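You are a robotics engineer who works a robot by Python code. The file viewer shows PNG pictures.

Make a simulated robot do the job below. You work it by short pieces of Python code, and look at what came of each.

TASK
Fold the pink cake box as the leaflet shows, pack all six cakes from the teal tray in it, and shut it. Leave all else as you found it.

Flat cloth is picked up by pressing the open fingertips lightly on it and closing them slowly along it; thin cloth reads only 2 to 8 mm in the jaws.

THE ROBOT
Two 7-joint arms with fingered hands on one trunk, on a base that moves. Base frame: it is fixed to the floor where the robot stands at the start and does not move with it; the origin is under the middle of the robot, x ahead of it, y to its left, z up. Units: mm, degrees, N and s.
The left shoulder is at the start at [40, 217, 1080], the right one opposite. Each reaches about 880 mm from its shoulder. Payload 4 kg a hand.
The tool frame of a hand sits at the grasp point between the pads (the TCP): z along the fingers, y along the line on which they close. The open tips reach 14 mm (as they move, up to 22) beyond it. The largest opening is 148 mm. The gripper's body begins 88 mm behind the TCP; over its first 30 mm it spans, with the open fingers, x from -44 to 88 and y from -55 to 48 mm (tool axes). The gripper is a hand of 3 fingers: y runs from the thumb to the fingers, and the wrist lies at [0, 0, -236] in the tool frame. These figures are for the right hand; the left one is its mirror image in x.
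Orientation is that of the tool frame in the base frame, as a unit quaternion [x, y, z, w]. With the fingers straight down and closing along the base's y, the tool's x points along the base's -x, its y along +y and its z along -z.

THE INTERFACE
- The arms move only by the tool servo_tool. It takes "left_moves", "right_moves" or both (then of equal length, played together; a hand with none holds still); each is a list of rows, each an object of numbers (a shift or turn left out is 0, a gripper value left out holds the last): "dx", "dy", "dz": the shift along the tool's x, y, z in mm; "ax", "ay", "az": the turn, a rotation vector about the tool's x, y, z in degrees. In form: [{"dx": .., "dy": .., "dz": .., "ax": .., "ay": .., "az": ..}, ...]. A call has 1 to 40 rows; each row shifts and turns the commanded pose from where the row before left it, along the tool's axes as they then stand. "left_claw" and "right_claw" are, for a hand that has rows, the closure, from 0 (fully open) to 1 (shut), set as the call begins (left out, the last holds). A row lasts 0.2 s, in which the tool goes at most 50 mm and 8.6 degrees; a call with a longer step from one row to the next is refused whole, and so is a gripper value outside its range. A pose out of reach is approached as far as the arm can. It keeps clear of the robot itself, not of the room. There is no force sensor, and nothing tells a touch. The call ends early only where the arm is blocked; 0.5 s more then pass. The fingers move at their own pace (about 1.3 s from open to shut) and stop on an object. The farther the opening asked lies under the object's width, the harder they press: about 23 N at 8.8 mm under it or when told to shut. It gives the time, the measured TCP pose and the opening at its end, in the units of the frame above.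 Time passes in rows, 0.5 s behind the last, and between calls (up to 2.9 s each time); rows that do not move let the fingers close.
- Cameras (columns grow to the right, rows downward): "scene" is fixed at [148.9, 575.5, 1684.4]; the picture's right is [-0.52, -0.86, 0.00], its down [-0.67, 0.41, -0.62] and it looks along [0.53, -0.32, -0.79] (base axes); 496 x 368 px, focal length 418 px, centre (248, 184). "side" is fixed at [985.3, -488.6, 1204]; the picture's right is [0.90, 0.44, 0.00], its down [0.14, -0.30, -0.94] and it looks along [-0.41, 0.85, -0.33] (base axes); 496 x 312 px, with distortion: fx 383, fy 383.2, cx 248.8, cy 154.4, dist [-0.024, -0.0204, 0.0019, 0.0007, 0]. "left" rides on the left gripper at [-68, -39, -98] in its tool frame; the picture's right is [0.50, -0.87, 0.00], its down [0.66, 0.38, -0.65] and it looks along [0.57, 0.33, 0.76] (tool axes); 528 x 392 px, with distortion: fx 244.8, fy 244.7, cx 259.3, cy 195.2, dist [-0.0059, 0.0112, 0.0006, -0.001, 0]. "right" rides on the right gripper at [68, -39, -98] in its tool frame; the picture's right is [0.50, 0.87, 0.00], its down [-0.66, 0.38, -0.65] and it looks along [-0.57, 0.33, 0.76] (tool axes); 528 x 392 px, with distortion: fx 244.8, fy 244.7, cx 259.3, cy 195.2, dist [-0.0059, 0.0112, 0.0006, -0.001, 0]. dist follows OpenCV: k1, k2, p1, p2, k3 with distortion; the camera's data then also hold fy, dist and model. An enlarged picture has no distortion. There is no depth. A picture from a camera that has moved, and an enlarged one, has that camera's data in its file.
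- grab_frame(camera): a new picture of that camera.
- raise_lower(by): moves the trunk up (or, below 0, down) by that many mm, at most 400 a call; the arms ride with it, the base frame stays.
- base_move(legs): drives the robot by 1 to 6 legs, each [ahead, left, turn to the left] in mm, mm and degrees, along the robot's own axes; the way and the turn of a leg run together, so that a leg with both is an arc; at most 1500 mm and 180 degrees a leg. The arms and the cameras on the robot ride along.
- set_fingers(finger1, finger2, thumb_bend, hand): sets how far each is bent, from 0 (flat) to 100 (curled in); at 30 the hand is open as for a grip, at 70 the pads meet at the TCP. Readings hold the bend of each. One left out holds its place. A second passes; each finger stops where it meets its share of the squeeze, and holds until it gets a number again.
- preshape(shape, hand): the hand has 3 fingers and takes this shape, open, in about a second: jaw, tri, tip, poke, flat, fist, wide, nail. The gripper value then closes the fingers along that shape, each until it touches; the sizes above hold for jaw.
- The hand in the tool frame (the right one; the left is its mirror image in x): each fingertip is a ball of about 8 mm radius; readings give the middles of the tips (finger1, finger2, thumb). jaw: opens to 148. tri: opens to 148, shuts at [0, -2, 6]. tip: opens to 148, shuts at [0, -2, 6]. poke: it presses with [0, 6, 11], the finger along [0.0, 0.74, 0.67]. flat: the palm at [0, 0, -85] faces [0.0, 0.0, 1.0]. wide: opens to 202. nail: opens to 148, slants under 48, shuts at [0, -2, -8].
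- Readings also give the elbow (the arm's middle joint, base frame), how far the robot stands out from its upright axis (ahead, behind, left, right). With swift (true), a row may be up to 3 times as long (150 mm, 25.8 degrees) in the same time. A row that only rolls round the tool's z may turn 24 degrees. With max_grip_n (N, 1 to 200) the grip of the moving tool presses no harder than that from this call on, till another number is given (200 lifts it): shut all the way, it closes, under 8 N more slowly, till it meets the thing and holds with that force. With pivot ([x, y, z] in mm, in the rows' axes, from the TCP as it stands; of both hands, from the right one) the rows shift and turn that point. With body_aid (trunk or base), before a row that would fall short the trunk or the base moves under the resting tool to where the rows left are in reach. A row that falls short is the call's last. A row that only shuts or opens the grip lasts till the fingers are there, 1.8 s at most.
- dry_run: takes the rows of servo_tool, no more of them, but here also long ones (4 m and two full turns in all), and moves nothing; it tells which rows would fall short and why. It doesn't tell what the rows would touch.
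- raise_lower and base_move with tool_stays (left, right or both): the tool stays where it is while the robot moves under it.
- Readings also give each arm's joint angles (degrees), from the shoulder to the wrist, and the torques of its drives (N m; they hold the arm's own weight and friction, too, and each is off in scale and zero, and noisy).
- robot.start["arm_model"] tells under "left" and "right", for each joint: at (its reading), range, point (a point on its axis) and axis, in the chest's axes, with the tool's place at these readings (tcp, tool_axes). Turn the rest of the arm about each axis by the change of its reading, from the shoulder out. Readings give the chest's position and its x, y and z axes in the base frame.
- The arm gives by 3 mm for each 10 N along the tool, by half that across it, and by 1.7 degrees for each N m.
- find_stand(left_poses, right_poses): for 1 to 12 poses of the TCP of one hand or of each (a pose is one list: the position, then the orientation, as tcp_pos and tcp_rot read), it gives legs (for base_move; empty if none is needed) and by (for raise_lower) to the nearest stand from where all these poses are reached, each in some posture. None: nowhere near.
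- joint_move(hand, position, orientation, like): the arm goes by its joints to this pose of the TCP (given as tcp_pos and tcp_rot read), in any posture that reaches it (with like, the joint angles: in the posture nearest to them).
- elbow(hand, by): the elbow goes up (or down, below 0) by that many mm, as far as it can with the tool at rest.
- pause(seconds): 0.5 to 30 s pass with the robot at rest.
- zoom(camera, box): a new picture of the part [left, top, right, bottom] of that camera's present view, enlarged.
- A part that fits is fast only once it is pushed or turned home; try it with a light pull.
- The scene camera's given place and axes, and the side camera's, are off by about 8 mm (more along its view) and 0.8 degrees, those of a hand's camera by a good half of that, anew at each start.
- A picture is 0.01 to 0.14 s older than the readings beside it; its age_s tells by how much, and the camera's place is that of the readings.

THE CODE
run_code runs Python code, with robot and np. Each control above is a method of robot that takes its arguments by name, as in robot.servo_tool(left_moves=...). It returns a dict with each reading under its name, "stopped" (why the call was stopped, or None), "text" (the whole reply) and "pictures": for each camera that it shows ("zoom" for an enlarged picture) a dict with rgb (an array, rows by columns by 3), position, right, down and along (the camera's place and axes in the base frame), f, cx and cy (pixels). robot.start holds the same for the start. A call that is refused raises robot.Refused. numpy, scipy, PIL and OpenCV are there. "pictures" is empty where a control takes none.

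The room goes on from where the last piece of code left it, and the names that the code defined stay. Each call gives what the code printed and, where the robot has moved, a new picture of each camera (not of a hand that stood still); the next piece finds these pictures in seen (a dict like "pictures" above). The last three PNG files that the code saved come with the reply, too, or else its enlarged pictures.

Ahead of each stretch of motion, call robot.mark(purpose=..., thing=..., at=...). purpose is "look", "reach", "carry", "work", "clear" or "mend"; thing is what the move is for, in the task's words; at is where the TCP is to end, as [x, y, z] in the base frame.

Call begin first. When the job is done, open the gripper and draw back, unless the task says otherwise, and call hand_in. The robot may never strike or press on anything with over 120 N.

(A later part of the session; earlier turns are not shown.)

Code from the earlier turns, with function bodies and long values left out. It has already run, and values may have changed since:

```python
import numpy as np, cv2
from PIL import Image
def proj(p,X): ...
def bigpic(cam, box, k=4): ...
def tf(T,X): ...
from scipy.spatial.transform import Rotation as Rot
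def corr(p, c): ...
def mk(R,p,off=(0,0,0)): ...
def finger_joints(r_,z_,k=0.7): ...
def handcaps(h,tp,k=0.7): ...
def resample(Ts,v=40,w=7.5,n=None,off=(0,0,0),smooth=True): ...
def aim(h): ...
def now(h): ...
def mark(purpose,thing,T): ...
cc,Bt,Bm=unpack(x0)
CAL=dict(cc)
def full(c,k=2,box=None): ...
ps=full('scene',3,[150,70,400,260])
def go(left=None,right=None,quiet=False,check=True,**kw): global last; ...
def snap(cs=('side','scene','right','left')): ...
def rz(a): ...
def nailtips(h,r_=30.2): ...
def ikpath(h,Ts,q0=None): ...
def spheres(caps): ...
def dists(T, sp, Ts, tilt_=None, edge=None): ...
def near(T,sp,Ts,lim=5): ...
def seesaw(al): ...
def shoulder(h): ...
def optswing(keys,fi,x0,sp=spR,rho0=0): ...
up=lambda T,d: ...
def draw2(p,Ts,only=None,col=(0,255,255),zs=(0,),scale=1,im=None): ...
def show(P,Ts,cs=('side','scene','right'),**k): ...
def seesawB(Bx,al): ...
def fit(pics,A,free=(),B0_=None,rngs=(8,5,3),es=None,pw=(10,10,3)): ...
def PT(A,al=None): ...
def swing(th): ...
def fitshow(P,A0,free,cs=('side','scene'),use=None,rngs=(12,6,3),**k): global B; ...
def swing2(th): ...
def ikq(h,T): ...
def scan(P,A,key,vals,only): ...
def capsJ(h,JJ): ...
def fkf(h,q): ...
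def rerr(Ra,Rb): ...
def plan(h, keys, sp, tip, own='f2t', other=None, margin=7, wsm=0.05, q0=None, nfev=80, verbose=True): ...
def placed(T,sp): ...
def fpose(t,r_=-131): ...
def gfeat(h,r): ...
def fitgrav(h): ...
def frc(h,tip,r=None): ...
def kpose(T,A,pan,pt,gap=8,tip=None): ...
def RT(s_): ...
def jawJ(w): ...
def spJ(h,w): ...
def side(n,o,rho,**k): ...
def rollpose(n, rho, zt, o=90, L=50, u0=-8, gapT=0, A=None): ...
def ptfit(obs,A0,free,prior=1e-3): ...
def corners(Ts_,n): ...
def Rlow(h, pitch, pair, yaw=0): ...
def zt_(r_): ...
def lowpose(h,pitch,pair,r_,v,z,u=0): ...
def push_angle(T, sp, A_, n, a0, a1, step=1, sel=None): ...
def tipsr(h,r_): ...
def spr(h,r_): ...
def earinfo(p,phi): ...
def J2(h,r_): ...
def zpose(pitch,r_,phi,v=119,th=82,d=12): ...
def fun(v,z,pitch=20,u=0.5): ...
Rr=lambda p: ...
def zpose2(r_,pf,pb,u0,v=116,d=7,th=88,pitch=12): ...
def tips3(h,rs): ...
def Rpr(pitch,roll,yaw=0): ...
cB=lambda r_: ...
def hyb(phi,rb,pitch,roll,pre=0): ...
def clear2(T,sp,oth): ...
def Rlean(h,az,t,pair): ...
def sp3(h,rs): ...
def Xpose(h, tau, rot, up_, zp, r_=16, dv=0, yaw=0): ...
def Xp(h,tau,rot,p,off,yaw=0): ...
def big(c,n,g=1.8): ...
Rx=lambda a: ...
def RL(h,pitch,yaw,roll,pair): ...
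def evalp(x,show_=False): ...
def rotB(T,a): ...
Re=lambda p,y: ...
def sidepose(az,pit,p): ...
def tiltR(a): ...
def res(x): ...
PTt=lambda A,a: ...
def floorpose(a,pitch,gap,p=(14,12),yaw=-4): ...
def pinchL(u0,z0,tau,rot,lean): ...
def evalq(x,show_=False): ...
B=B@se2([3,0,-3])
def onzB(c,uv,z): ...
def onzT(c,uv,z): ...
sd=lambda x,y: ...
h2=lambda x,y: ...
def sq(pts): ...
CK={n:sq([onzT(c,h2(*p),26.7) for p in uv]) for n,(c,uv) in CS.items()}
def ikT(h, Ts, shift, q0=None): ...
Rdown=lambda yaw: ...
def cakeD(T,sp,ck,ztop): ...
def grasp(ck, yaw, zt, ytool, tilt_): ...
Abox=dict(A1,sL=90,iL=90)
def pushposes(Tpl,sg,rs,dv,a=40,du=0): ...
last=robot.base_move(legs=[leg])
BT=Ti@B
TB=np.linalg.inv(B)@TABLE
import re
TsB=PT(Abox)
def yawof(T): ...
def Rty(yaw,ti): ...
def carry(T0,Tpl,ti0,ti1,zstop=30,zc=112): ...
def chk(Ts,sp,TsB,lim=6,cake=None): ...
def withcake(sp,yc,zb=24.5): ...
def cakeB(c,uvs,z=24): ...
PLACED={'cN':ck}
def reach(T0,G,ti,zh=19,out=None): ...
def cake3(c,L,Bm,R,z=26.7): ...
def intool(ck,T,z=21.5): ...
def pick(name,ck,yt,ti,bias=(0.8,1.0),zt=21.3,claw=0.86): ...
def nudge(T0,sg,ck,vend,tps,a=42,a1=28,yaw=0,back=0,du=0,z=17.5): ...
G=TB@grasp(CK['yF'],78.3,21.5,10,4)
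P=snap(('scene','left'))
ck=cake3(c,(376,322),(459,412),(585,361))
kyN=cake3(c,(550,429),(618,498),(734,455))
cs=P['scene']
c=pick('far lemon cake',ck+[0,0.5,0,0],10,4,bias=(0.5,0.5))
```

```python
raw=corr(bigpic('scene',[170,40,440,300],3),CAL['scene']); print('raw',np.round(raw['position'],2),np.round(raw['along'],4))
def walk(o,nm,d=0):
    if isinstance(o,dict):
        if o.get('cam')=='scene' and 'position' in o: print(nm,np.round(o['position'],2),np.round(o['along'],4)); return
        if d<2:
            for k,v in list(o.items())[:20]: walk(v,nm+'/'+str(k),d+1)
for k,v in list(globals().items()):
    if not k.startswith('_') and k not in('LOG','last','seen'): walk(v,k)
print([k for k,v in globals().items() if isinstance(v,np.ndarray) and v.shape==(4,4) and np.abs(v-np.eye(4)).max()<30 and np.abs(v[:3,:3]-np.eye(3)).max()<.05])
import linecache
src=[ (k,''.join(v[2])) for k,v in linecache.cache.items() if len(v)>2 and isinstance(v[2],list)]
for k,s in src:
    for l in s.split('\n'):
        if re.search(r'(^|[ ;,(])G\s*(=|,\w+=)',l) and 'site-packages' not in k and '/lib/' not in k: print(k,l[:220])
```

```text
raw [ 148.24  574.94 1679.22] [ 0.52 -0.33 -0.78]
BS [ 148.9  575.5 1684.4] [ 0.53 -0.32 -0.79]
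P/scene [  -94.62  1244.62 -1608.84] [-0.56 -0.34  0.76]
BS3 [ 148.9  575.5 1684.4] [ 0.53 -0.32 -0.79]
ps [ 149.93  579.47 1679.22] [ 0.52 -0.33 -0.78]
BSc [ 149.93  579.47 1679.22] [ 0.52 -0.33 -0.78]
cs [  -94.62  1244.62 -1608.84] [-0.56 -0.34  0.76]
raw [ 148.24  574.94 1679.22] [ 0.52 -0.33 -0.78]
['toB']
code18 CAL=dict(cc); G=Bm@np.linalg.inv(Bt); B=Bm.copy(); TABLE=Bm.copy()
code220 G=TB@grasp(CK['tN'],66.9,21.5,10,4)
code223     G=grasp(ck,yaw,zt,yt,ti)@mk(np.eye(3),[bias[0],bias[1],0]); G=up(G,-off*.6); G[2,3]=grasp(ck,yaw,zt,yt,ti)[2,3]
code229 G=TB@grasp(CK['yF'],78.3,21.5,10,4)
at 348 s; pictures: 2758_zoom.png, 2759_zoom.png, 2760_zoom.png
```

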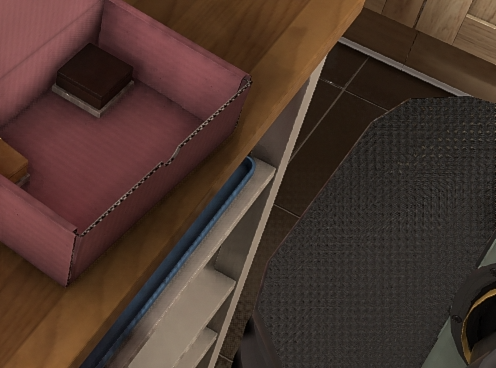

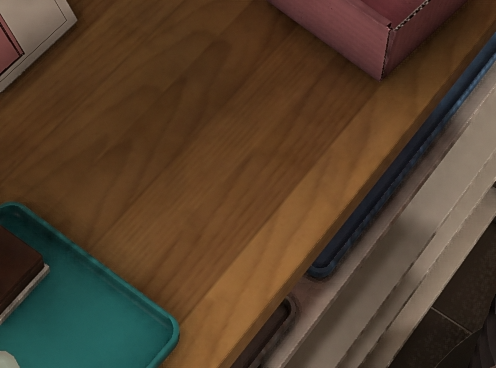

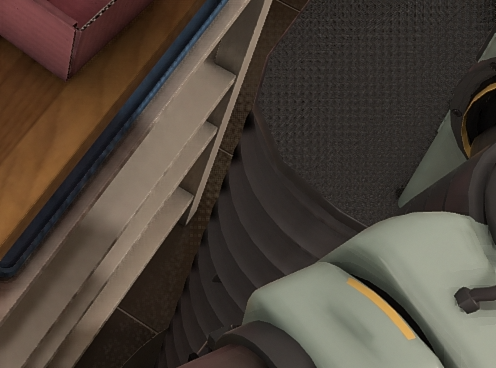

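```python
def camT(p): return mk(np.stack([p['right'],p['down'],p['along']],1),p['position'])
GCAL=camT(ps)@np.linalg.inv(camT(raw)); print(GCAL.round(4))
try: print((Bm@np.linalg.inv(Bt)).round(4))
except Exception as e: print(e)
def cam(p,name):
    q=corr(p,CAL[name])
    if name in('scene','side'):
        q['position']=tf(GCAL,q['position'])
        for k in('right','down','along'): q[k]=GCAL[:3,:3]@q[k]
    return q
G=GCAL
P={'scene':full('scene',6,[240,100,370,210])}; cs=P['scene']; show(P,PT(Abox),('scene',)); Image.fromarray(np.clip(cs['rgb']*1.5,0,255).astype(np.uint8)).save('s.png')
```

```text
[[ 1.   -0.    0.    2.12]
 [ 0.    1.   -0.    4.42]
 [-0.    0.    1.    0.  ]
 [ 0.    0.    0.    1.  ]]
[[ 1.   -0.    0.    2.12]
 [ 0.    1.    0.    4.42]
 [ 0.    0.    1.    0.  ]
 [ 0.    0.    0.    1.  ]]
at 348 s; pictures: a.png, s.png
```

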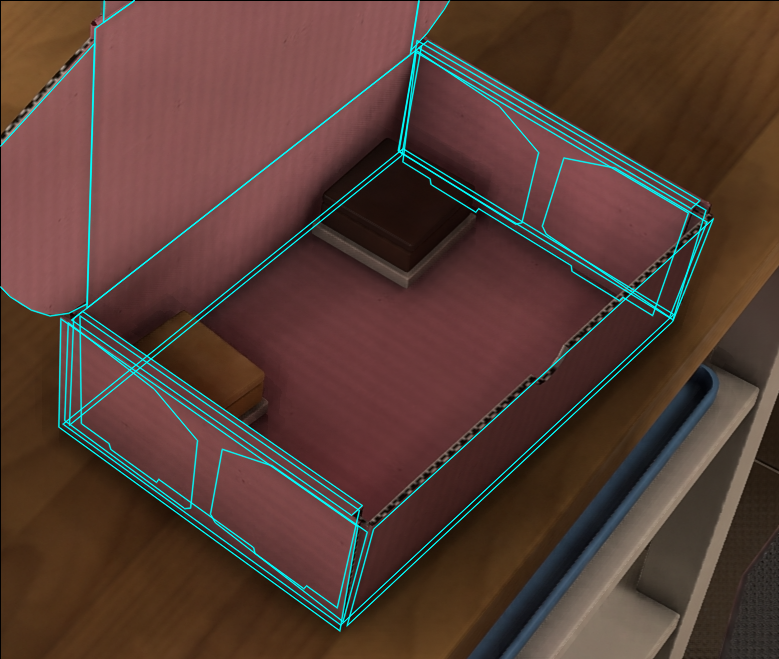

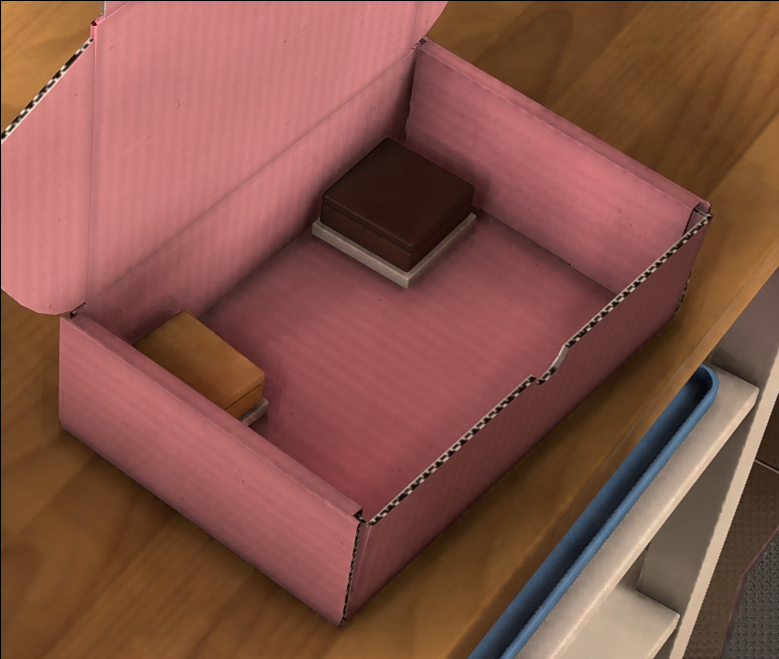

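```python
print(cakeB(cs,[(388,137),(475,187),(412,241),(321,195)],24.5).round(1), onzB(cs,(184,310),24.5).round(1), onzB(cs,(265,373),24.5).round(1))
print('board',onzB(cs,(408,279),6.5).round(1),onzB(cs,(311,224),6.5).round(1),onzB(cs,(268,402),6.5).round(1))
PLACED['cN']=np.r_[46.5,-74,3]; PLACED['tN']=np.r_[43.5,74,-1]
tg=np.array(last['left_fingertips']); spg=spheres(handcaps('left',tg,0.55))
Tpl=grasp(np.r_[44.5,2.2,0],0,20.5,8.5,6)
print([cakeD(Tpl,spg,PLACED[n],24.5) for n in PLACED],[cakeD(Tpl,spr('left',40),PLACED[n],24.5) for n in PLACED],near(Tpl,spg,TsB,5))
path=carry(aim('left'),up(Tpl,[0,2,0]),4,6); print(chk(path,withcake(spg,8.5),TsB,5))
```

```text
[ 47.2 -72.2   2.8  48. ] [68.3 49.2 24.5] [20.  52.7 24.5]
board [ 19.2 -46.7   6.5] [ 72.1 -43.2   6.5] [17.7 51.3  6.5]
[(5.1, 'f0m'), (4.1, 'f1m')] [(4.0, 'f0t'), (0.8, 'f1t')] {('f0p', 'back'): 3.3, ('f0m', 'back'): 4.1, ('f1p', 'back'): 4.0, ('f0p', 'lid'): 2.9, ('f0m', 'lid'): 3.9, ('f1p', 'lid'): 3.8, ('f1m', 'lid'): 4.8}
{('cake', 'table'): 3.4, ('cake', 'back'): 3.9}
at 348 s; pictures: none, as the robot has not moved
```

```python
Tpl=grasp(np.r_[44.5,2.8,0],0,20.5,8.5,6)
path=carry(aim('left'),up(Tpl,[0,2,0]),4,6)
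mark('carry','far lemon cake',Tpl)
go(left=path)
c=full('left',2,None); Image.fromarray(np.clip(c['rgb']*1.4,0,255).astype(np.uint8)).save('l.png'); print(Tpl[:3,3])
```

```text
t 353.3
left tcp [32.3  1.8 55.5] off aim [-0.2 -3.   1. ] [-0.   0.2 -0.1] w 42.2 bend [55.0, 57.0, 61.0]
   tips [[47.8, -31.2, 51.0], [47.0, 30.3, 51.1], [9.7, 1.1, 48.1]] q [100.9, 6.1, -101.9, 97.8, -114.3, 92.5, -123.0] 
   tq [17.56, 1.64, 7.53, -0.95, -0.12, 0.08, -0.04] tool tips [[-33.0, 15.0, 6.1], [28.5, 14.1, 5.9], [-0.7, -23.2, 5.1]]
[35.48  2.8  24.51]
at 353 s; pictures: scene, left, side, l.png
```

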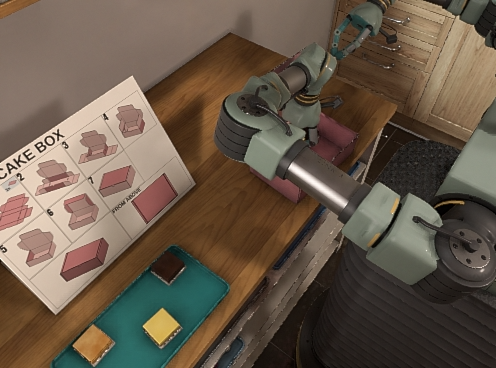

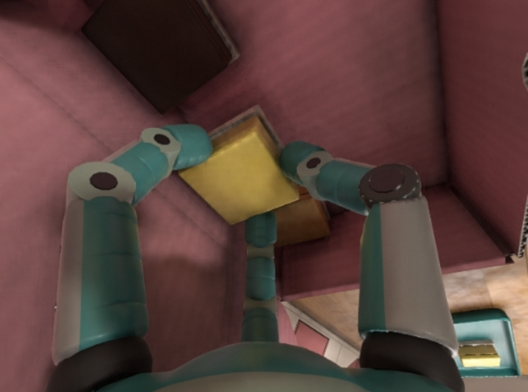

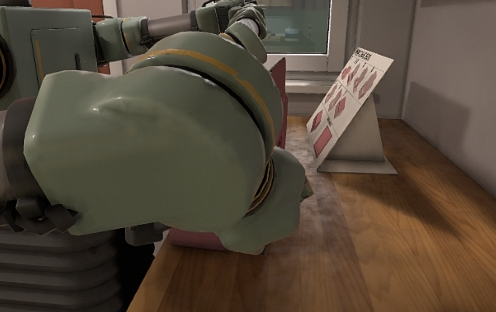

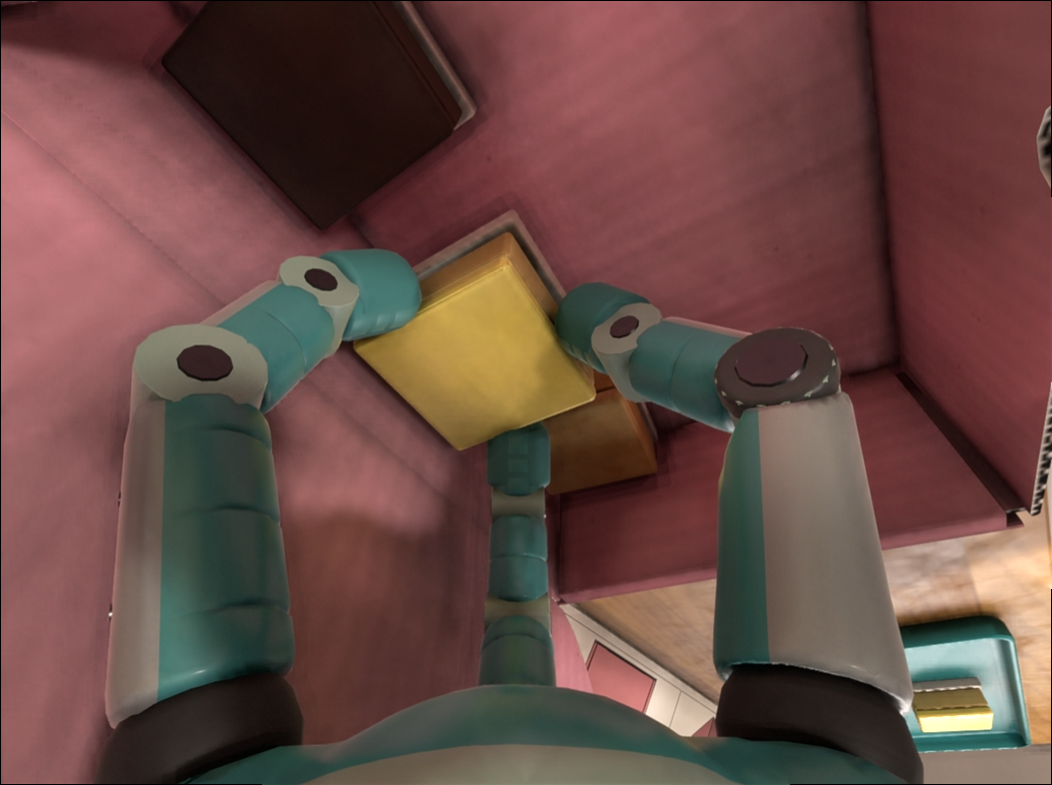

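```python
print(onzB(c,(322,231),24.5).round(1),onzB(c,(452,131),24.5).round(1),onzB(c,(616,389),24.5).round(1),onzB(c,(658,473),24.5).round(1))
Tp=up(Tpl,[0.8,1,-0.8])
go(left=resample([aim('left'),up(Tp,[0,0,8]),Tp],v=[14,8]))
go(left=[Tp,Tp],left_claw=0.57)
c=full('left',2,None); Image.fromarray(np.clip(c['rgb']*1.4,0,255).astype(np.uint8)).save('l.png')
tps=np.array(last['left_fingertips']); spo=spheres(handcaps('left',tps,0.55))
```

```text
[ 68.4 -47.8  24.5] [ 19.7 -50.7  24.5] [18.5 48.3 24.5] [ 22.  102.1  24.5]
t 354.4
left tcp [35.4  2.2 25.3] off aim [-0.8 -1.6  1.6] [0.2 0.1 0. ] w 42.2 bend [55.0, 57.0, 61.0]
   tips [[51.0, -30.7, 20.7], [50.1, 30.8, 21.0], [12.9, 1.6, 17.9]] q [98.0, 5.8, -103.8, 97.3, -116.5, 90.2, -121.6] 
   tq [15.59, -0.13, 6.53, -1.22, -0.05, -0.11, -0.02] tool tips [[-33.0, 15.0, 6.1], [28.5, 14.1, 5.9], [-0.7, -23.2, 5.1]]
t 355.9
left tcp [34.7  3.6 26. ] off aim [-1.5 -0.2  2.3] [0.1 0.3 0. ] w 62.8 bend [52.0, 53.0, 53.0]
   tips [[55.4, -31.8, 21.7], [55.3, 38.9, 22.0], [-3.4, 3.8, 16.4]] q [97.9, 5.7, -103.8, 97.3, -116.6, 90.1, -121.5] 
   tq [16.86, 1.48, 6.82, -0.8, -0.12, 0.0, -0.03] tool tips [[-35.4, 20.1, 6.3], [35.3, 20.1, 6.1], [0.2, -38.9, 5.8]]
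at 356 s; pictures: scene, left, side, l.png
```

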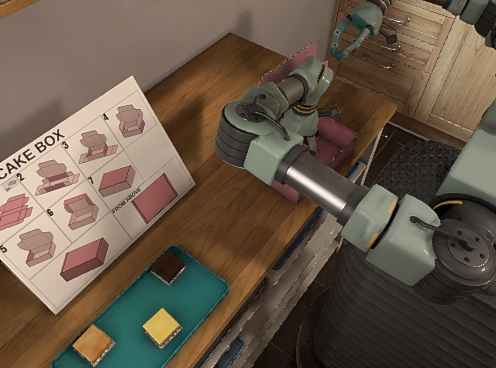

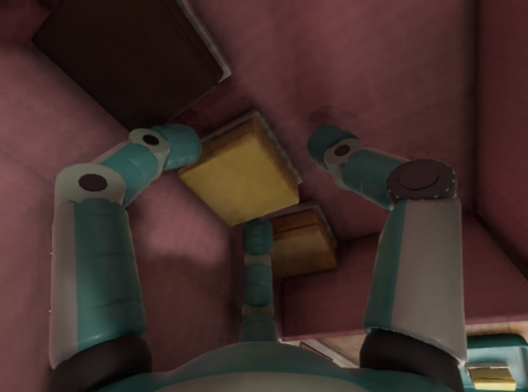

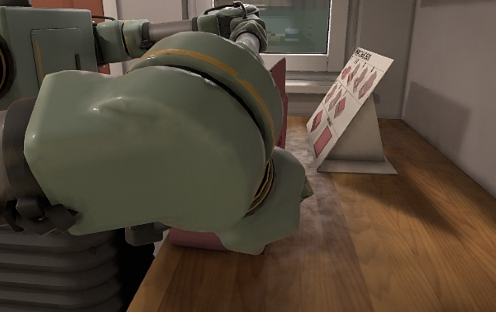

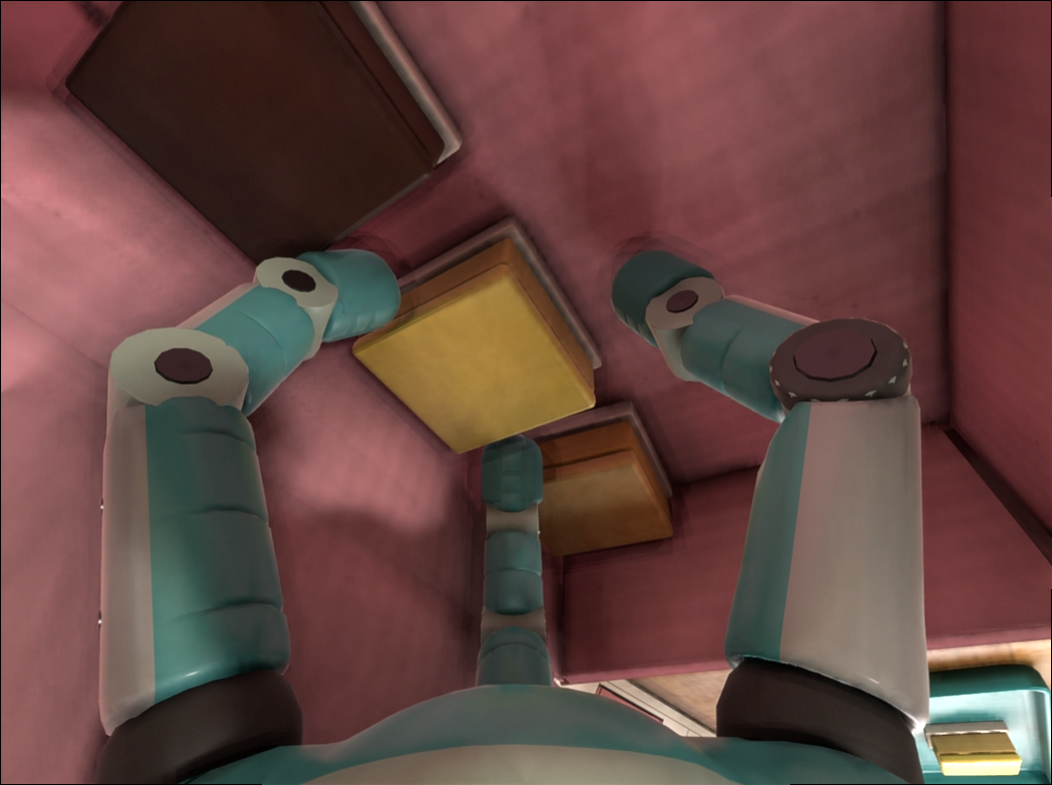

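```python
PLACED['yF']=np.r_[43.8,0.8,0]
print(cake3(c,(351,349),(458,455),(597,404),25).round(1))
for ti in (0,-4,-6,-8):
    Tp_=grasp(np.r_[-12,-42,0],0,17,8,ti); print(ti,'thumb z',tf(Tp_,[0,-24,4.5]).round(1), 'wrist',tf(Tp_,[0,0,-236]).round(0))
    for rs in ((34.5,34.5,24),(40,40,24),(40,40,39)):
        print('   ',rs,near(Tp_,sp3('left',rs),TsB,7))
print(np.round(finger_joints(24,4.5,.55),1),np.round(finger_joints(39,6,.55),1))
```

```text
[42.9 -3.4  0.6 48.9]
0 thumb z [-44.  -42.   18.5] wrist [-20. -42. 259.]
    (34.5, 34.5, 24) {('f2p', 'front'): -3.6, ('f2m', 'front'): -2.6, ('f0p', 'sR'): 6.1, ('f0p', 'iR'): 6.0}
    (40, 40, 24) {('f2p', 'front'): -3.6, ('f2m', 'front'): -2.6, ('f0p', 'sR'): 3.7, ('f0m', 'sR'): 4.7, ('f0p', 'iR'): 3.7, ('f0m', 'iR'): 4.7}
    (40, 40, 39) {('f2p', 'front'): -11.5, ('f2m', 'front'): -10.5, ('f2t', 'front'): -2.3, ('f0p', 'sR'): 3.7, ('f0m', 'sR'): 4.7, ('f0p', 'iR'): 3.7, ('f0m', 'iR'): 4.7}
-4 thumb z [-43.8 -42.   21.5] wrist [ -3. -42. 260.]
    (34.5, 34.5, 24) {('f2p', 'front'): 0.2, ('f2m', 'front'): 1.2, ('f0p', 'sR'): 6.2, ('f0p', 'iR'): 6.0}
    (40, 40, 24) {('f2p', 'front'): 0.2, ('f2m', 'front'): 1.2, ('f0p', 'sR'): 3.8, ('f0m', 'sR'): 4.8, ('f0p', 'iR'): 3.7, ('f0m', 'iR'): 4.7}
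    (40, 40, 39) {('f2p', 'front'): -5.1, ('f2m', 'front'): -6.1, ('f2t', 'front'): -0.8, ('f0p', 'sR'): 3.8, ('f0m', 'sR'): 4.8, ('f0p', 'iR'): 3.7, ('f0m', 'iR'): 4.7}
-6 thumb z [-43.6 -42.   23. ] wrist [  5. -42. 260.]
    (34.5, 34.5, 24) {('f2p', 'front'): 2.5, ('f2m', 'front'): 3.5, ('f0p', 'sR'): 6.2, ('f0p', 'iR'): 6.0}
    (40, 40, 24) {('f2p', 'front'): 2.5, ('f2m', 'front'): 3.5, ('f0p', 'sR'): 3.8, ('f0m', 'sR'): 4.8, ('f0p', 'iR'): 3.7, ('f0m', 'iR'): 4.7}
    (40, 40, 39) {('f2p', 'front'): -1.9, ('f2m', 'front'): -3.8, ('f2t', 'front'): 0.2, ('f0p', 'sR'): 3.8, ('f0m', 'sR'): 4.8, ('f0p', 'iR'): 3.7, ('f0m', 'iR'): 4.7}
-8 thumb z [-43.4 -42.   24.4] wrist [ 14. -42. 259.]
    (34.5, 34.5, 24) {('f2p', 'front'): 5.0, ('f2m', 'front'): 6.0, ('f0p', 'sR'): 6.3, ('f0p', 'iR'): 6.0}
    (40, 40, 24) {('f2p', 'front'): 5.0, ('f2m', 'front'): 6.0, ('f0p', 'sR'): 3.9, ('f0m', 'sR'): 4.9, ('f0p', 'iR'): 3.7, ('f0m', 'iR'): 4.7}
    (40, 40, 39) {('f2p', 'front'): 1.3, ('f2m', 'front'): -1.9, ('f2t', 'front'): 1.2, ('f0p', 'sR'): 3.9, ('f0m', 'sR'): 4.9, ('f0p', 'iR'): 3.7, ('f0m', 'iR'): 4.7}
[[ 38.  -86. ]
 [ 52.4 -40.2]
 [ 38.6  -9.2]
 [ 24.    4.5]] [[ 38.  -86. ]
 [ 59.3 -43. ]
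 [ 50.9 -10. ]
 [ 39.    6. ]]
at 356 s; pictures: none, as the robot has not moved
```

```python
t40=tips3('left',(40,40,39)); s40=sp3('left',(40,40,39))
for sg in (-1,1):
    T0=grasp(np.r_[-12,sg*42,0],0,16,4,-7); res=[]
    for a in (40,44):
      for back in (0,-4,-8,-12,-16):
        for yw in (0,5,10,15,20):
            pa,tp_=nudge(T0,sg,np.r_[-12,sg*42,0],sg*74,t40,a,30,yaw=-sg*yw,back=back)
            o=chk(pa[1:],s40,TsB,12); o={k:v for k,v in o.items() if k[1] not in('base','table') and k not in(('f0p','sR'),('f0p','iR'),('f1p','sL'),('f1p','iL'))}
            k=min(o,key=o.get); res.append((o[k],a,back,yw,k))
    res.sort(reverse=True); print(sg,near(T0,s40,TsB,6),res[:6])
```

```text
-1 {('f2p', 'front'): 1.8, ('f2m', 'front'): 0.9, ('f2t', 'front'): 4.6, ('f0p', 'sR'): 4.0, ('f0m', 'sR'): 5.0, ('f0p', 'iR'): 3.7, ('f0m', 'iR'): 4.7} [(-0.6, 44, -16, 20, ('wrist', 'tuck')), (-0.6, 40, -16, 20, ('wrist', 'tuck')), (-1.2, 44, -12, 20, ('f2m', 'front')), (-1.2, 40, -12, 20, ('f2m', 'front')), (-2.1, 44, -12, 15, ('f2m', 'front')), (-2.1, 40, -12, 15, ('f2m', 'front'))]
1 {('f2p', 'front'): 1.8, ('f2m', 'front'): 0.9, ('f2t', 'front'): 4.6, ('f1p', 'sL'): 4.0, ('f1m', 'sL'): 5.0, ('f1p', 'iL'): 3.7, ('f1m', 'iL'): 4.7} [(-0.6, 44, -16, 20, ('wrist', 'tuck')), (-0.6, 40, -16, 20, ('wrist', 'tuck')), (-1.2, 40, -12, 20, ('f2m', 'front')), (-2.1, 44, -12, 15, ('f2m', 'front')), (-2.1, 40, -12, 15, ('f2m', 'front')), (-2.8, 44, -12, 20, ('cam', 'front'))]
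at 356 s; pictures: none, as the robot has not moved
```

```python
def nudgeF(T0,sg,ck,vend,tps,a=42,a0=22,a1=34,yaw=0,back=0,z=17.5,f0=.8):
    i=0 if sg>0 else 1; tp_=tps[i]; Rf=lambda a,f,g:rz(-sg*yaw*g)@Rot.from_euler('y',back*f,degrees=True).as_matrix()@Rx(sg*a)@T0[:3,:3]
    q=tf(T0,tp_); p1=np.array([ck[0],ck[1]-sg*34.5,z]); p2=np.array([ck[0],vend-sg*32.5,z-.5]); p0=np.array([q[0]-2,p1[1]-sg*.5,z+1])
    return resample([T0,mk(Rf(a0,f0,.5),p0,tp_),mk(Rf(a1,1,1),p1,tp_),mk(Rf(a,1,1),p2,tp_)],v=[10,10,9],w=8,off=tp_),tp_
for sg in (-1,1):
    T0=grasp(np.r_[-12,sg*42,0],0,16,4,-7); res=[]
    for a0,a1 in ((22,34),(28,36),(32,40)):
      for back in (4,8,12,15):
        for yw in (0,8,14,20,26):
            pa,tp_=nudgeF(T0,sg,np.r_[-12,sg*42,0],sg*74,t40,42,a0,a1,yaw=yw,back=back)
            o=chk(pa[1:],s40,TsB,12); o={k:v for k,v in o.items() if k[1] not in('base','table') and k not in(('f0p','sR'),('f0p','iR'),('f1p','sL'),('f1p','iL'))}
            k=min(o,key=o.get); res.append((o[k],a0,back,yw,k))
    res.sort(reverse=True); print(sg,res[:8])
```

```text
-1 [(3.1, 32, 8, 26, ('wrist', 'tuck')), (1.0, 28, 8, 26, ('wrist', 'tuck')), (0.0, 32, 8, 20, ('wrist', 'tuck')), (-0.3, 32, 4, 26, ('f2m', 'front')), (-0.3, 28, 4, 26, ('f2m', 'front')), (-0.3, 22, 4, 26, ('f2m', 'front')), (-2.2, 28, 8, 20, ('wrist', 'tuck')), (-3.1, 32, 4, 20, ('f2m', 'front'))]
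1 [(0.0, 32, 8, 26, ('cam', 'front')), (0.0, 28, 8, 26, ('cam', 'front')), (-0.3, 32, 4, 26, ('f2m', 'front')), (-0.3, 28, 4, 26, ('f2m', 'front')), (-0.3, 22, 4, 26, ('f2m', 'front')), (-1.9, 32, 8, 20, ('cam', 'front')), (-2.2, 28, 8, 20, ('wrist', 'tuck')), (-3.4, 22, 8, 26, ('wrist', 'tuck'))]
at 356 s; pictures: none, as the robot has not moved
```

```python
for rt in (28,):
  t40=tips3('left',(41,41,rt)); s40=sp3('left',(41,41,rt))
  for sg in (-1,1):
    T0=grasp(np.r_[-12,sg*42,0],0,17,4,-5); res=[]
    for a0,a1 in ((22,34),(28,36)):
      for back in (0,3,6,9):
        for yw in (0,8,14,20,26):
            pa,tp_=nudgeF(T0,sg,np.r_[-12,sg*42,0],sg*74,t40,42,a0,a1,yaw=yw,back=back)
            o=chk(pa[1:],s40,TsB,12); o={k:v for k,v in o.items() if k[1] not in('base','table') and k not in(('f0p','sR'),('f0p','iR'),('f1p','sL'),('f1p','iL'))}
            k=min(o,key=o.get); res.append((o[k],a0,back,yw,k))
    res.sort(reverse=True); print(rt,sg,near(T0,s40,TsB,6),res[:8])
# thumb toward the lid
for sg in (-1,1):
    T0=grasp(np.r_[-32,sg*42,0],180,18.5,4,0); t40=tips3('left',(41,41,28)); s40=sp3('left',(41,41,28))
    print(sg,near(T0,s40,TsB,8),[cakeD(T0,s40,PLACED[n],24.5) for n in PLACED]); print(ikpath('left',resample([aim('left'),mk(Rdown(90),[0,0,50]),T0]))[-1])
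```

```text
28 -1 {('f2p', 'front'): 3.0, ('f2m', 'front'): 4.0, ('f0p', 'sR'): 3.4, ('f0m', 'sR'): 4.4, ('f0p', 'iR'): 3.4, ('f0m', 'iR'): 4.4} [(7.5, 28, 9, 26, ('wrist', 'tuck')), (6.5, 28, 6, 26, ('f2m', 'front')), (6.5, 22, 6, 26, ('f2m', 'front')), (4.3, 28, 6, 20, ('f2m', 'front')), (4.3, 22, 6, 20, ('f2m', 'front')), (3.9, 28, 9, 20, ('wrist', 'tuck')), (2.7, 28, 3, 26, ('f2m', 'front')), (2.7, 22, 3, 26, ('f2m', 'front'))]
28 1 {('f2p', 'front'): 3.0, ('f2m', 'front'): 4.0, ('f1p', 'sL'): 3.4, ('f1m', 'sL'): 4.4, ('f1p', 'iL'): 3.4, ('f1m', 'iL'): 4.4} [(2.0, 28, 3, 26, ('cam', 'front')), (2.0, 22, 3, 26, ('cam', 'front')), (1.7, 28, 9, 26, ('cam', 'front')), (1.7, 22, 9, 26, ('cam', 'front')), (1.6, 28, 6, 26, ('cam', 'front')), (1.6, 22, 6, 26, ('cam', 'front')), (0.1, 28, 6, 8, ('cam', 'front')), (0.1, 22, 6, 8, ('cam', 'front'))]
-1 {('f1p', 'eFR'): 7.9, ('f1p', 'sR'): 3.4, ('f1m', 'sR'): 4.4, ('f1p', 'iR'): 3.4, ('f1m', 'iR'): 4.4} [(4.4, 'f2m'), (77.0, 'f0t'), (11.1, 'f2m')]
[  79.    1.  -81.   99. -143.  124.   47.    0.]
1 {('f0p', 'eFL'): 7.9, ('f0p', 'sL'): 3.4, ('f0m', 'sL'): 4.4, ('f0p', 'iL'): 3.4, ('f0m', 'iL'): 4.4} [(79.2, 'f1t'), (2.9, 'f2m'), (9.7, 'f2m')]
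[  79.   14.  -80.  109. -142.  124.   45.    0.]
at 356 s; pictures: none, as the robot has not moved
```

```python
CK['cF'][:3]=[7.3,428,0.5]; CK['tF'][:3]=[6.5,626,1.5]; CK['yN'][:3]=[-72,527.3,-5]
Gp=TB@grasp(CK['cF'],90.5,21.3,6,0)
T0=aim('left')
out=[up(T0,[-0.5,-0.5,18]),mk(Rty(2,5),[22,14,82]),mk(Rty(10,3),[2,90,113])]
K=[T0]+out+[mk(Rty(42,1),[-8,215,110]),mk(Rty(88,0),[Gp[0,3]-2,385,82]),up(Gp,[0,-2,42]),up(Gp,[0,0,20])]
pa=resample(K,v=[16,30,40,42,42,28,18],w=8)
print(len(pa),np.array([T[:3,3] for T in pa]).round(0).tolist()); print(chk(pa,spo,TsB,10)); print(ikpath('left',pa[::3]+[Gp]))
print('max u',max((tf(BT@T,spo[0])[:,0]+spo[1]).max() for T in pa if T[1,3]>150))
mark('reach','far chocolate cake',Gp)
go(left=pa)
P=snap(('scene','left')); c=P['left']; Image.fromarray(P['left']['rgb']).save('l.png'); Image.fromarray(P['scene']['rgb']).save('s.png')
```

```text
19 [[36.0, 4.0, 24.0], [36.0, 3.0, 39.0], [29.0, 7.0, 65.0], [19.0, 21.0, 89.0], [8.0, 58.0, 107.0], [1.0, 96.0, 113.0], [-2.0, 128.0, 113.0], [-5.0, 158.0, 112.0], [-7.0, 188.0, 111.0], [-8.0, 217.0, 110.0], [-7.0, 247.0, 108.0], [-5.0, 276.0, 104.0], [-1.0, 306.0, 99.0], [2.0, 334.0, 93.0], [5.0, 363.0, 87.0], [6.0, 391.0, 81.0], [8.0, 423.0, 75.0], [8.0, 437.0, 66.0], [8.0, 438.0, 47.0]]
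{('f2t', 'base'): 5.9, ('f0p', 'back'): 1.7, ('f0m', 'back'): 2.3, ('f0t', 'back'): 4.9, ('f1p', 'back'): 1.7, ('f1m', 'back'): 2.2, ('f1t', 'back'): 4.9, ('f0p', 'lid'): 1.2, ('f0m', 'lid'): 2.2, ('f1p', 'lid'): 1.1, ('f1m', 'lid'): 2.1, ('f2t', 'table'): 8.9}
[[  97.    6. -104.   96. -117.   90. -123.    0.]
 [ 104.    9. -100.  101. -111.   95. -122.    0.]
 [ 107.   26. -100.  111. -109.   99. -114.    0.]
 [ 107.   39. -101.  114. -111.  102. -103.    0.]
 [ 107.   50. -104.  110. -113.  103.  -94.    0.]
 [ 105.   58. -105.  102. -115.  104.  -87.    0.]
 [ 101.   61. -106.   97. -116.  100.  -85.    0.]
 [  98.   61. -106.   97. -116.   97.  -84.    0.]]
max u 98.70740562904405
t 360.1
left tcp [  6.3 438.7  49.3] off aim [-1.8  0.4  2. ] [ 0.   0.  -0.1] w 62.6 bend [53.0, 53.0, 53.0]
   tips [[39.1, 462.8, 43.0], [-31.1, 454.5, 43.2], [10.6, 400.0, 43.5]] q [101.5, 61.5, -105.6, 98.4, -116.7, 100.8, -84.7] 
   tq [12.52, -2.17, 6.51, -1.14, 0.02, 0.17, -0.06] tool tips [[-35.4, 20.1, 6.3], [35.3, 20.1, 6.1], [0.2, -38.9, 5.8]]
at 360 s; pictures: scene, left, side, l.png, s.png
```

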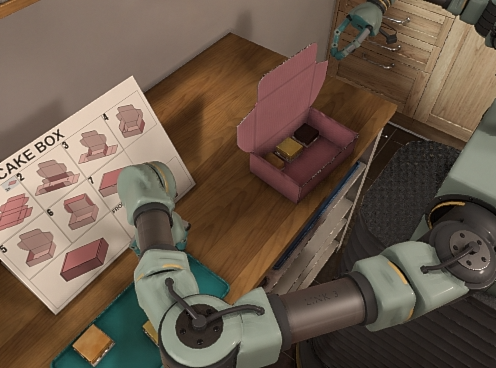

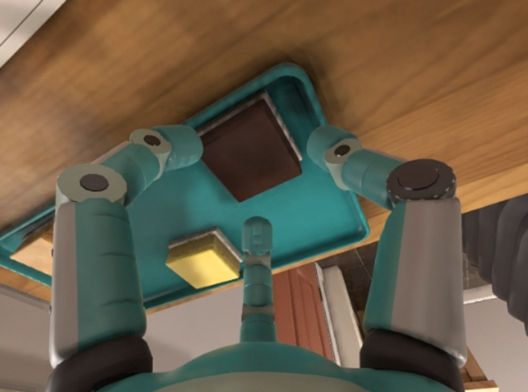

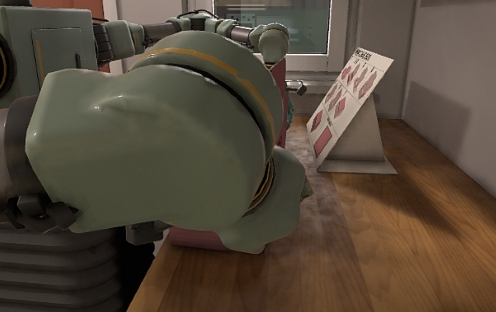

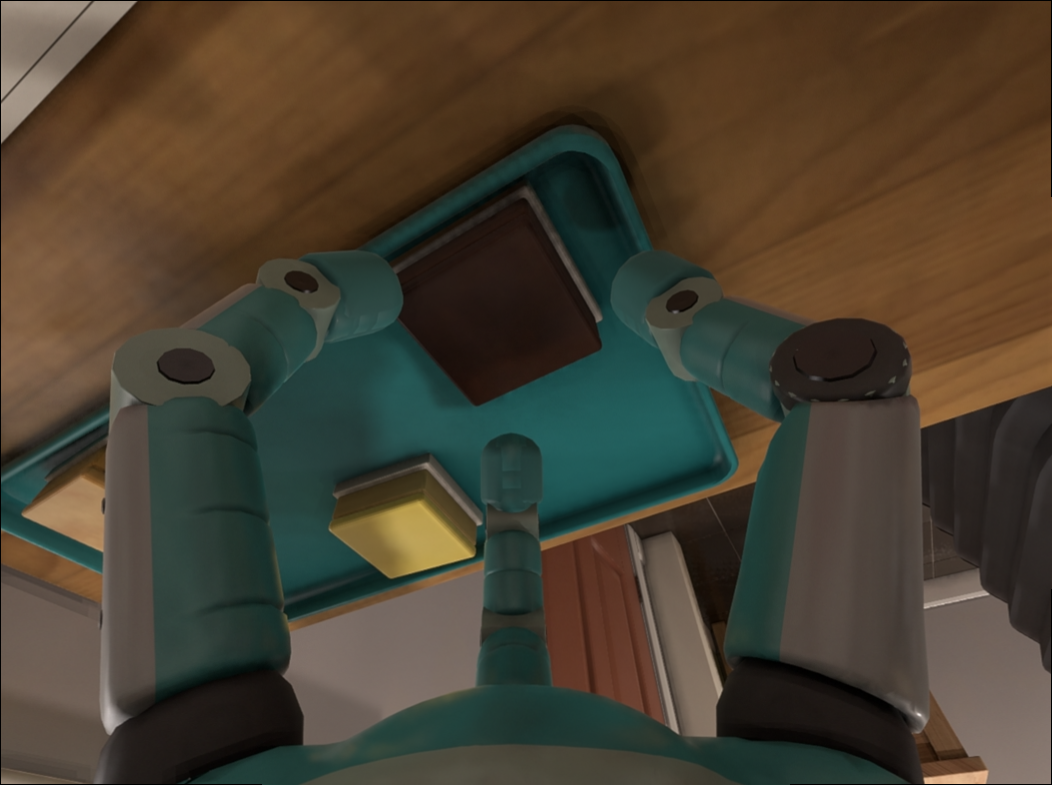

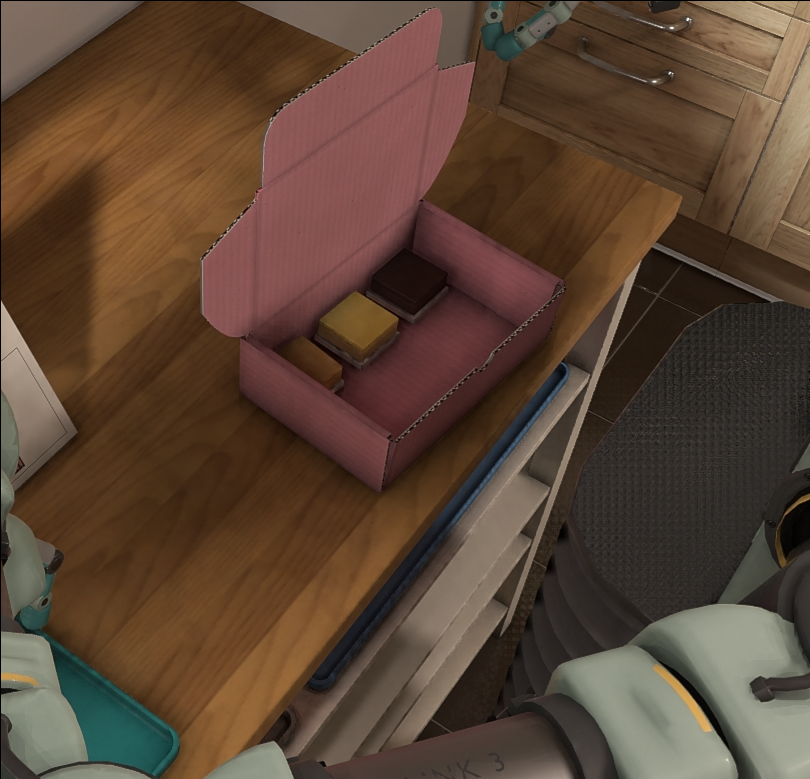

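```python
ck=cakeB(c,[(523,219),(603,347),(475,407),(394,313)],26.7); print(ck.round(1),cake3(c,(394,313),(475,407),(603,347)).round(1),intool(ck,up(now('left'),[0,0,-22])),yawof(Gp))
def pick(name,ck,yt,ti,bias=(0.8,1.0),zt=21.3,claw=0.86):
    yaw=yawof(aim('left')); yaw+= (ck[2]-yaw+45)%90-45
    off=now('left')[:3,3]-aim('left')[:3,3]; off[2]=0
    Gq=grasp(ck,yaw,zt,yt,ti)@mk(np.eye(3),[bias[0],bias[1],0]); Gq=up(Gq,-off); Gq[2,3]=grasp(ck,yaw,zt,yt,ti)[2,3]
    d=aim('left')[2,3]-Gq[2,3]
    mark('reach',name,Gq)
    go(left=resample([aim('left'),up(Gq,[0,0,min(d,15.5)]),Gq],v=[6,12]),quiet=True,left_claw=0.513)
    mark('carry',name,Gq)
    go(left=[Gq,Gq],left_claw=claw,max_grip_n=5)
    c=full('left',2,None); Image.fromarray(c['rgb']).save('l.png'); return c
assert np.abs(intool(ck,up(now('left'),[0,0,-22]))[:2]-[0,6]).max()<6
c=pick('far chocolate cake',ck,6,0,bias=(0.3,0.5),zt=21,claw=0.84)
```

```text
[  7.9 442.8   8.3  47. ] [  6.9 442.2   6.5  46.3] [-2.1  3.9  5.8] 96.8403126905948
t 362.8
left tcp [  9.1 437.2  26.8] off aim [-1.2  0.3 -0.2] [0.1 0.2 0.1] w 47.9 bend [54.0, 57.0, 59.0]
   tips [[38.7, 458.9, 20.8], [-21.8, 446.8, 22.2], [12.7, 411.6, 20.7]] q [98.3, 60.9, -105.2, 97.9, -117.0, 97.9, -81.6] 
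   tq [13.18, -1.91, 7.08, -0.38, -0.06, 0.08, 0.0] tool tips [[-32.5, 17.1, 5.9], [29.2, 14.0, 4.8], [0.1, -25.9, 6.0]]
at 363 s; pictures: scene, left, side, l.png
```

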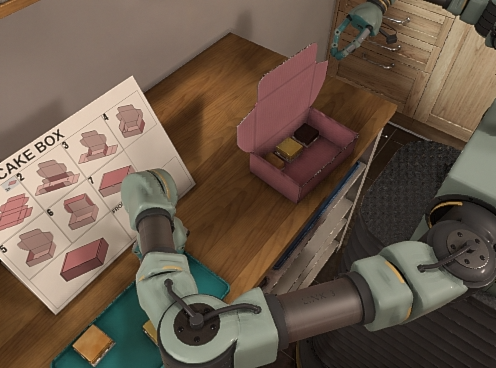

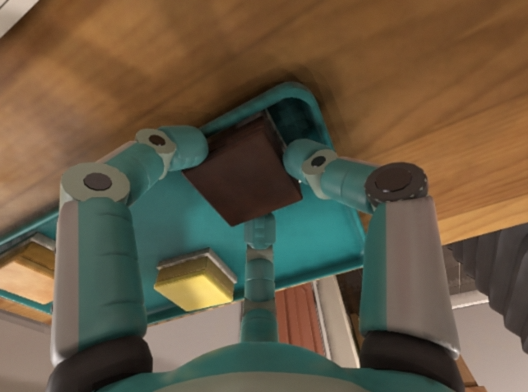

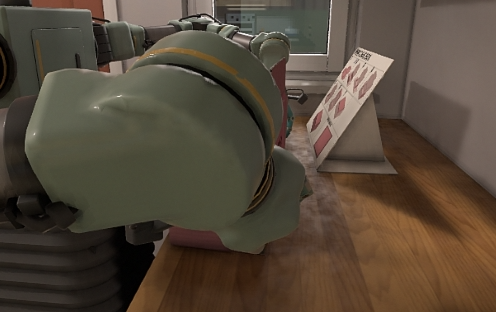

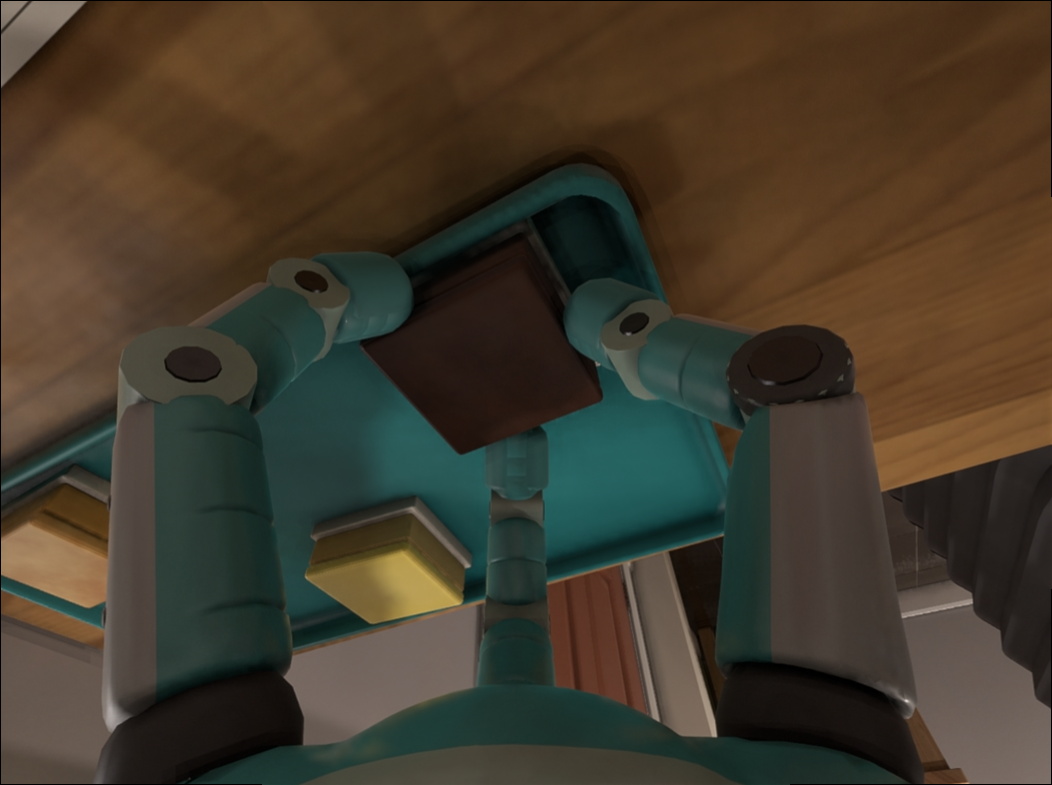

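```python
print(cake3(c,(358,344),(460,456),(604,398)).round(1),yawof(now('left')))
tg=np.array(last['left_fingertips']); spg=spheres(handcaps('left',tg,0.55))
def carryF(T0,Tpl,zstop=30,zc=113):
    y0=yawof(T0); y1=yawof(Tpl)%360; p0=T0[:3,3]; p1=Tpl[:3,3]; Y=lambda f:Rdown(y0+(y1-y0)*f)
    K=[T0,up(T0,[0,0,12]),mk(Y(.04),p0+[-3,-10,48]),mk(Y(.35),[p0[0]*.6+.4*p1[0]-4,p0[1]-.35*(p0[1]-170),zc-8]),mk(Y(.9),[p1[0]-2,190,zc+2]),
       mk(Y(1),[p1[0]+2,max(p1[1]+22,54),zc]),mk(Tpl[:3,:3],[p1[0]+2,p1[1]+(2 if p1[1]<20 else -1),88]),up(Tpl,[0,0,zstop])]
    return resample(K,v=[12,25,38,42,40,28,18],w=8)
Tpl=grasp(np.r_[-31.5,-41,0],180,19.8,6,0)
path=carryF(aim('left'),up(Tpl,[0,2.5,0])); print(len(path),np.array([T[:3,3] for T in path]).round(0).tolist())
print(chk(path,withcake(spg,6),TsB,10),near(Tpl,spg,TsB,8),[cakeD(Tpl,spg,PLACED[n],24.5) for n in PLACED]); print(ikpath('left',path[::3]+[Tpl]))
print('max u',max((tf(BT@T,spg[0])[:,0]+spg[1]).max() for T in path if T[1,3]>150))
def nudge2(T0,sg,ck,vend,tps,a=42,a0=20,a1=30,z=17.5,du=0):
    X=tf(T0,tps); i=int(np.argmin(sg*X[:2,1])); tp_=tps[i]; Rf=lambda a:Rx(sg*a)@T0[:3,:3]
    q=X[i]; p1=np.array([ck[0],ck[1]-sg*34.5,z]); p2=np.array([ck[0]+du,vend-sg*32.5,z-.5]); p0=np.array([q[0]*.75+.25*ck[0],p1[1]-sg*.5,z+1])
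    return resample([T0,mk(Rf(a0),p0,tp_),mk(Rf(a1),p1,tp_),mk(Rf(a-3),p1+.6*(p2-p1),tp_),mk(Rf(a),p2,tp_)],v=[10,10,9,8],w=8,off=tp_),tp_
tr=tips3('left',(41,41,30)); sr=sp3('left',(41,41,30))
pa,tp_=nudge2(Tpl,-1,np.r_[-31.5,-41,0],-74,tr); print(len(pa),chk(pa,sr,TsB,8),[min(cakeD(T,sr,PLACED[n],24.5) for n in PLACED) for T in pa],[cakeD(T,sr,np.r_[-31.5,min(-41,tf(T,tp_)[1]-32.5),0],24.5) for T in pa]); print(ikpath('left',pa[::2],ikpath('left',path+[Tpl])[-1][:7]))
```

```text
[ 13.2 440.5   6.1  48.9] 98.36398084692499
21 [[10.0, 437.0, 27.0], [10.0, 437.0, 39.0], [9.0, 432.0, 64.0], [6.0, 420.0, 82.0], [1.0, 395.0, 93.0], [-5.0, 364.0, 102.0], [-9.0, 336.0, 106.0], [-14.0, 310.0, 109.0], [-18.0, 285.0, 111.0], [-22.0, 259.0, 113.0], [-26.0, 232.0, 114.0], [-27.0, 202.0, 115.0], [-27.0, 167.0, 115.0], [-26.0, 126.0, 115.0], [-24.0, 83.0, 114.0], [-24.0, 48.0, 113.0], [-24.0, 13.0, 108.0], [-24.0, -18.0, 100.0], [-24.0, -36.0, 90.0], [-24.0, -38.0, 76.0], [-26.0, -38.0, 56.0]]
{('cake', 'table'): 5.5} {('f1p', 'sR'): 7.1, ('f1p', 'iR'): 7.1} [(5.4, 'f2m'), (74.7, 'f0m'), (10.6, 'f2m')]
[[  98.   60. -105.   96. -117.   97.  -82.    0.]
 [ 104.   60. -104.   99. -117.  105.  -76.    0.]
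 [ 103.   54.  -97.  109. -117.  110.  -38.    0.]
 [  99.   46.  -90.  116. -119.  114.   -1.    0.]
 [  95.   33.  -84.  116. -122.  118.   31.    0.]
 [  94.   14.  -82.  108. -125.  120.   47.    0.]
 [  91.    1.  -84.   98. -128.  118.   51.    0.]
 [  85.    1.  -88.   98. -133.  114.   53.    0.]]
max u 101.72297624764273
9 {('f1p', 'sR'): 4.6, ('f1m', 'sR'): 5.6, ('f1p', 'iR'): 4.6, ('f1m', 'iR'): 5.6, ('f1t', 'sR'): 6.4, ('f1t', 'iR'): 6.2} [(4.5, 'f2m'), (8.0, 'f2t'), (9.6, 'f2t'), (9.0, 'f2t'), (9.5, 'f2t'), (6.8, 'f2t'), (6.8, 'f2t'), (7.7, 'f2t'), (8.5, 'f2t')] [(3.0, 'f0t'), (2.9, 'f0t'), (2.6, 'f0t'), (2.4, 'f0t'), (1.7, 'f0t'), (0.0, 'f0t'), (0.0, 'f0t'), (0.0, 'f0t'), (0.0, 'f0t')]
[[  85.    1.  -88.   98. -132.  113.   54.    0.]
 [  77.   10.  -79.  106. -132.  104.   55.    0.]
 [  69.   18.  -70.  109. -128.   94.   51.    0.]
 [  64.   18.  -66.  109. -127.   88.   50.    0.]
 [  61.   17.  -64.  109. -127.   86.   50.    0.]]
at 363 s; pictures: none, as the robot has not moved
```

```python
mark('carry','far chocolate cake',Tpl)
go(left=path)
c=full('left',2,None); Image.fromarray(np.clip(c['rgb']*1.4,0,255).astype(np.uint8)).save('l.png'); print(Tpl[:3,3])
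```

```text
t 367.4
left tcp [-28.3 -41.2  57.4] off aim [-2.8 -2.7  1.6] [-0.1  0.1 -0.1] w 46.0 bend [54.0, 57.0, 60.0]
   tips [[-45.3, -8.7, 51.5], [-42.4, -70.1, 52.0], [-3.1, -42.1, 52.7]] q [88.2, 1.0, -85.6, 100.2, -129.9, 116.1, 53.9] 
   tq [15.44, -0.08, 6.97, 0.27, -0.15, 0.0, 0.0] tool tips [[-32.5, 17.1, 5.9], [28.9, 14.0, 5.5], [0.8, -25.2, 4.7]]
[-25.5 -41.   25.8]
at 367 s; pictures: scene, left, side, l.png
```

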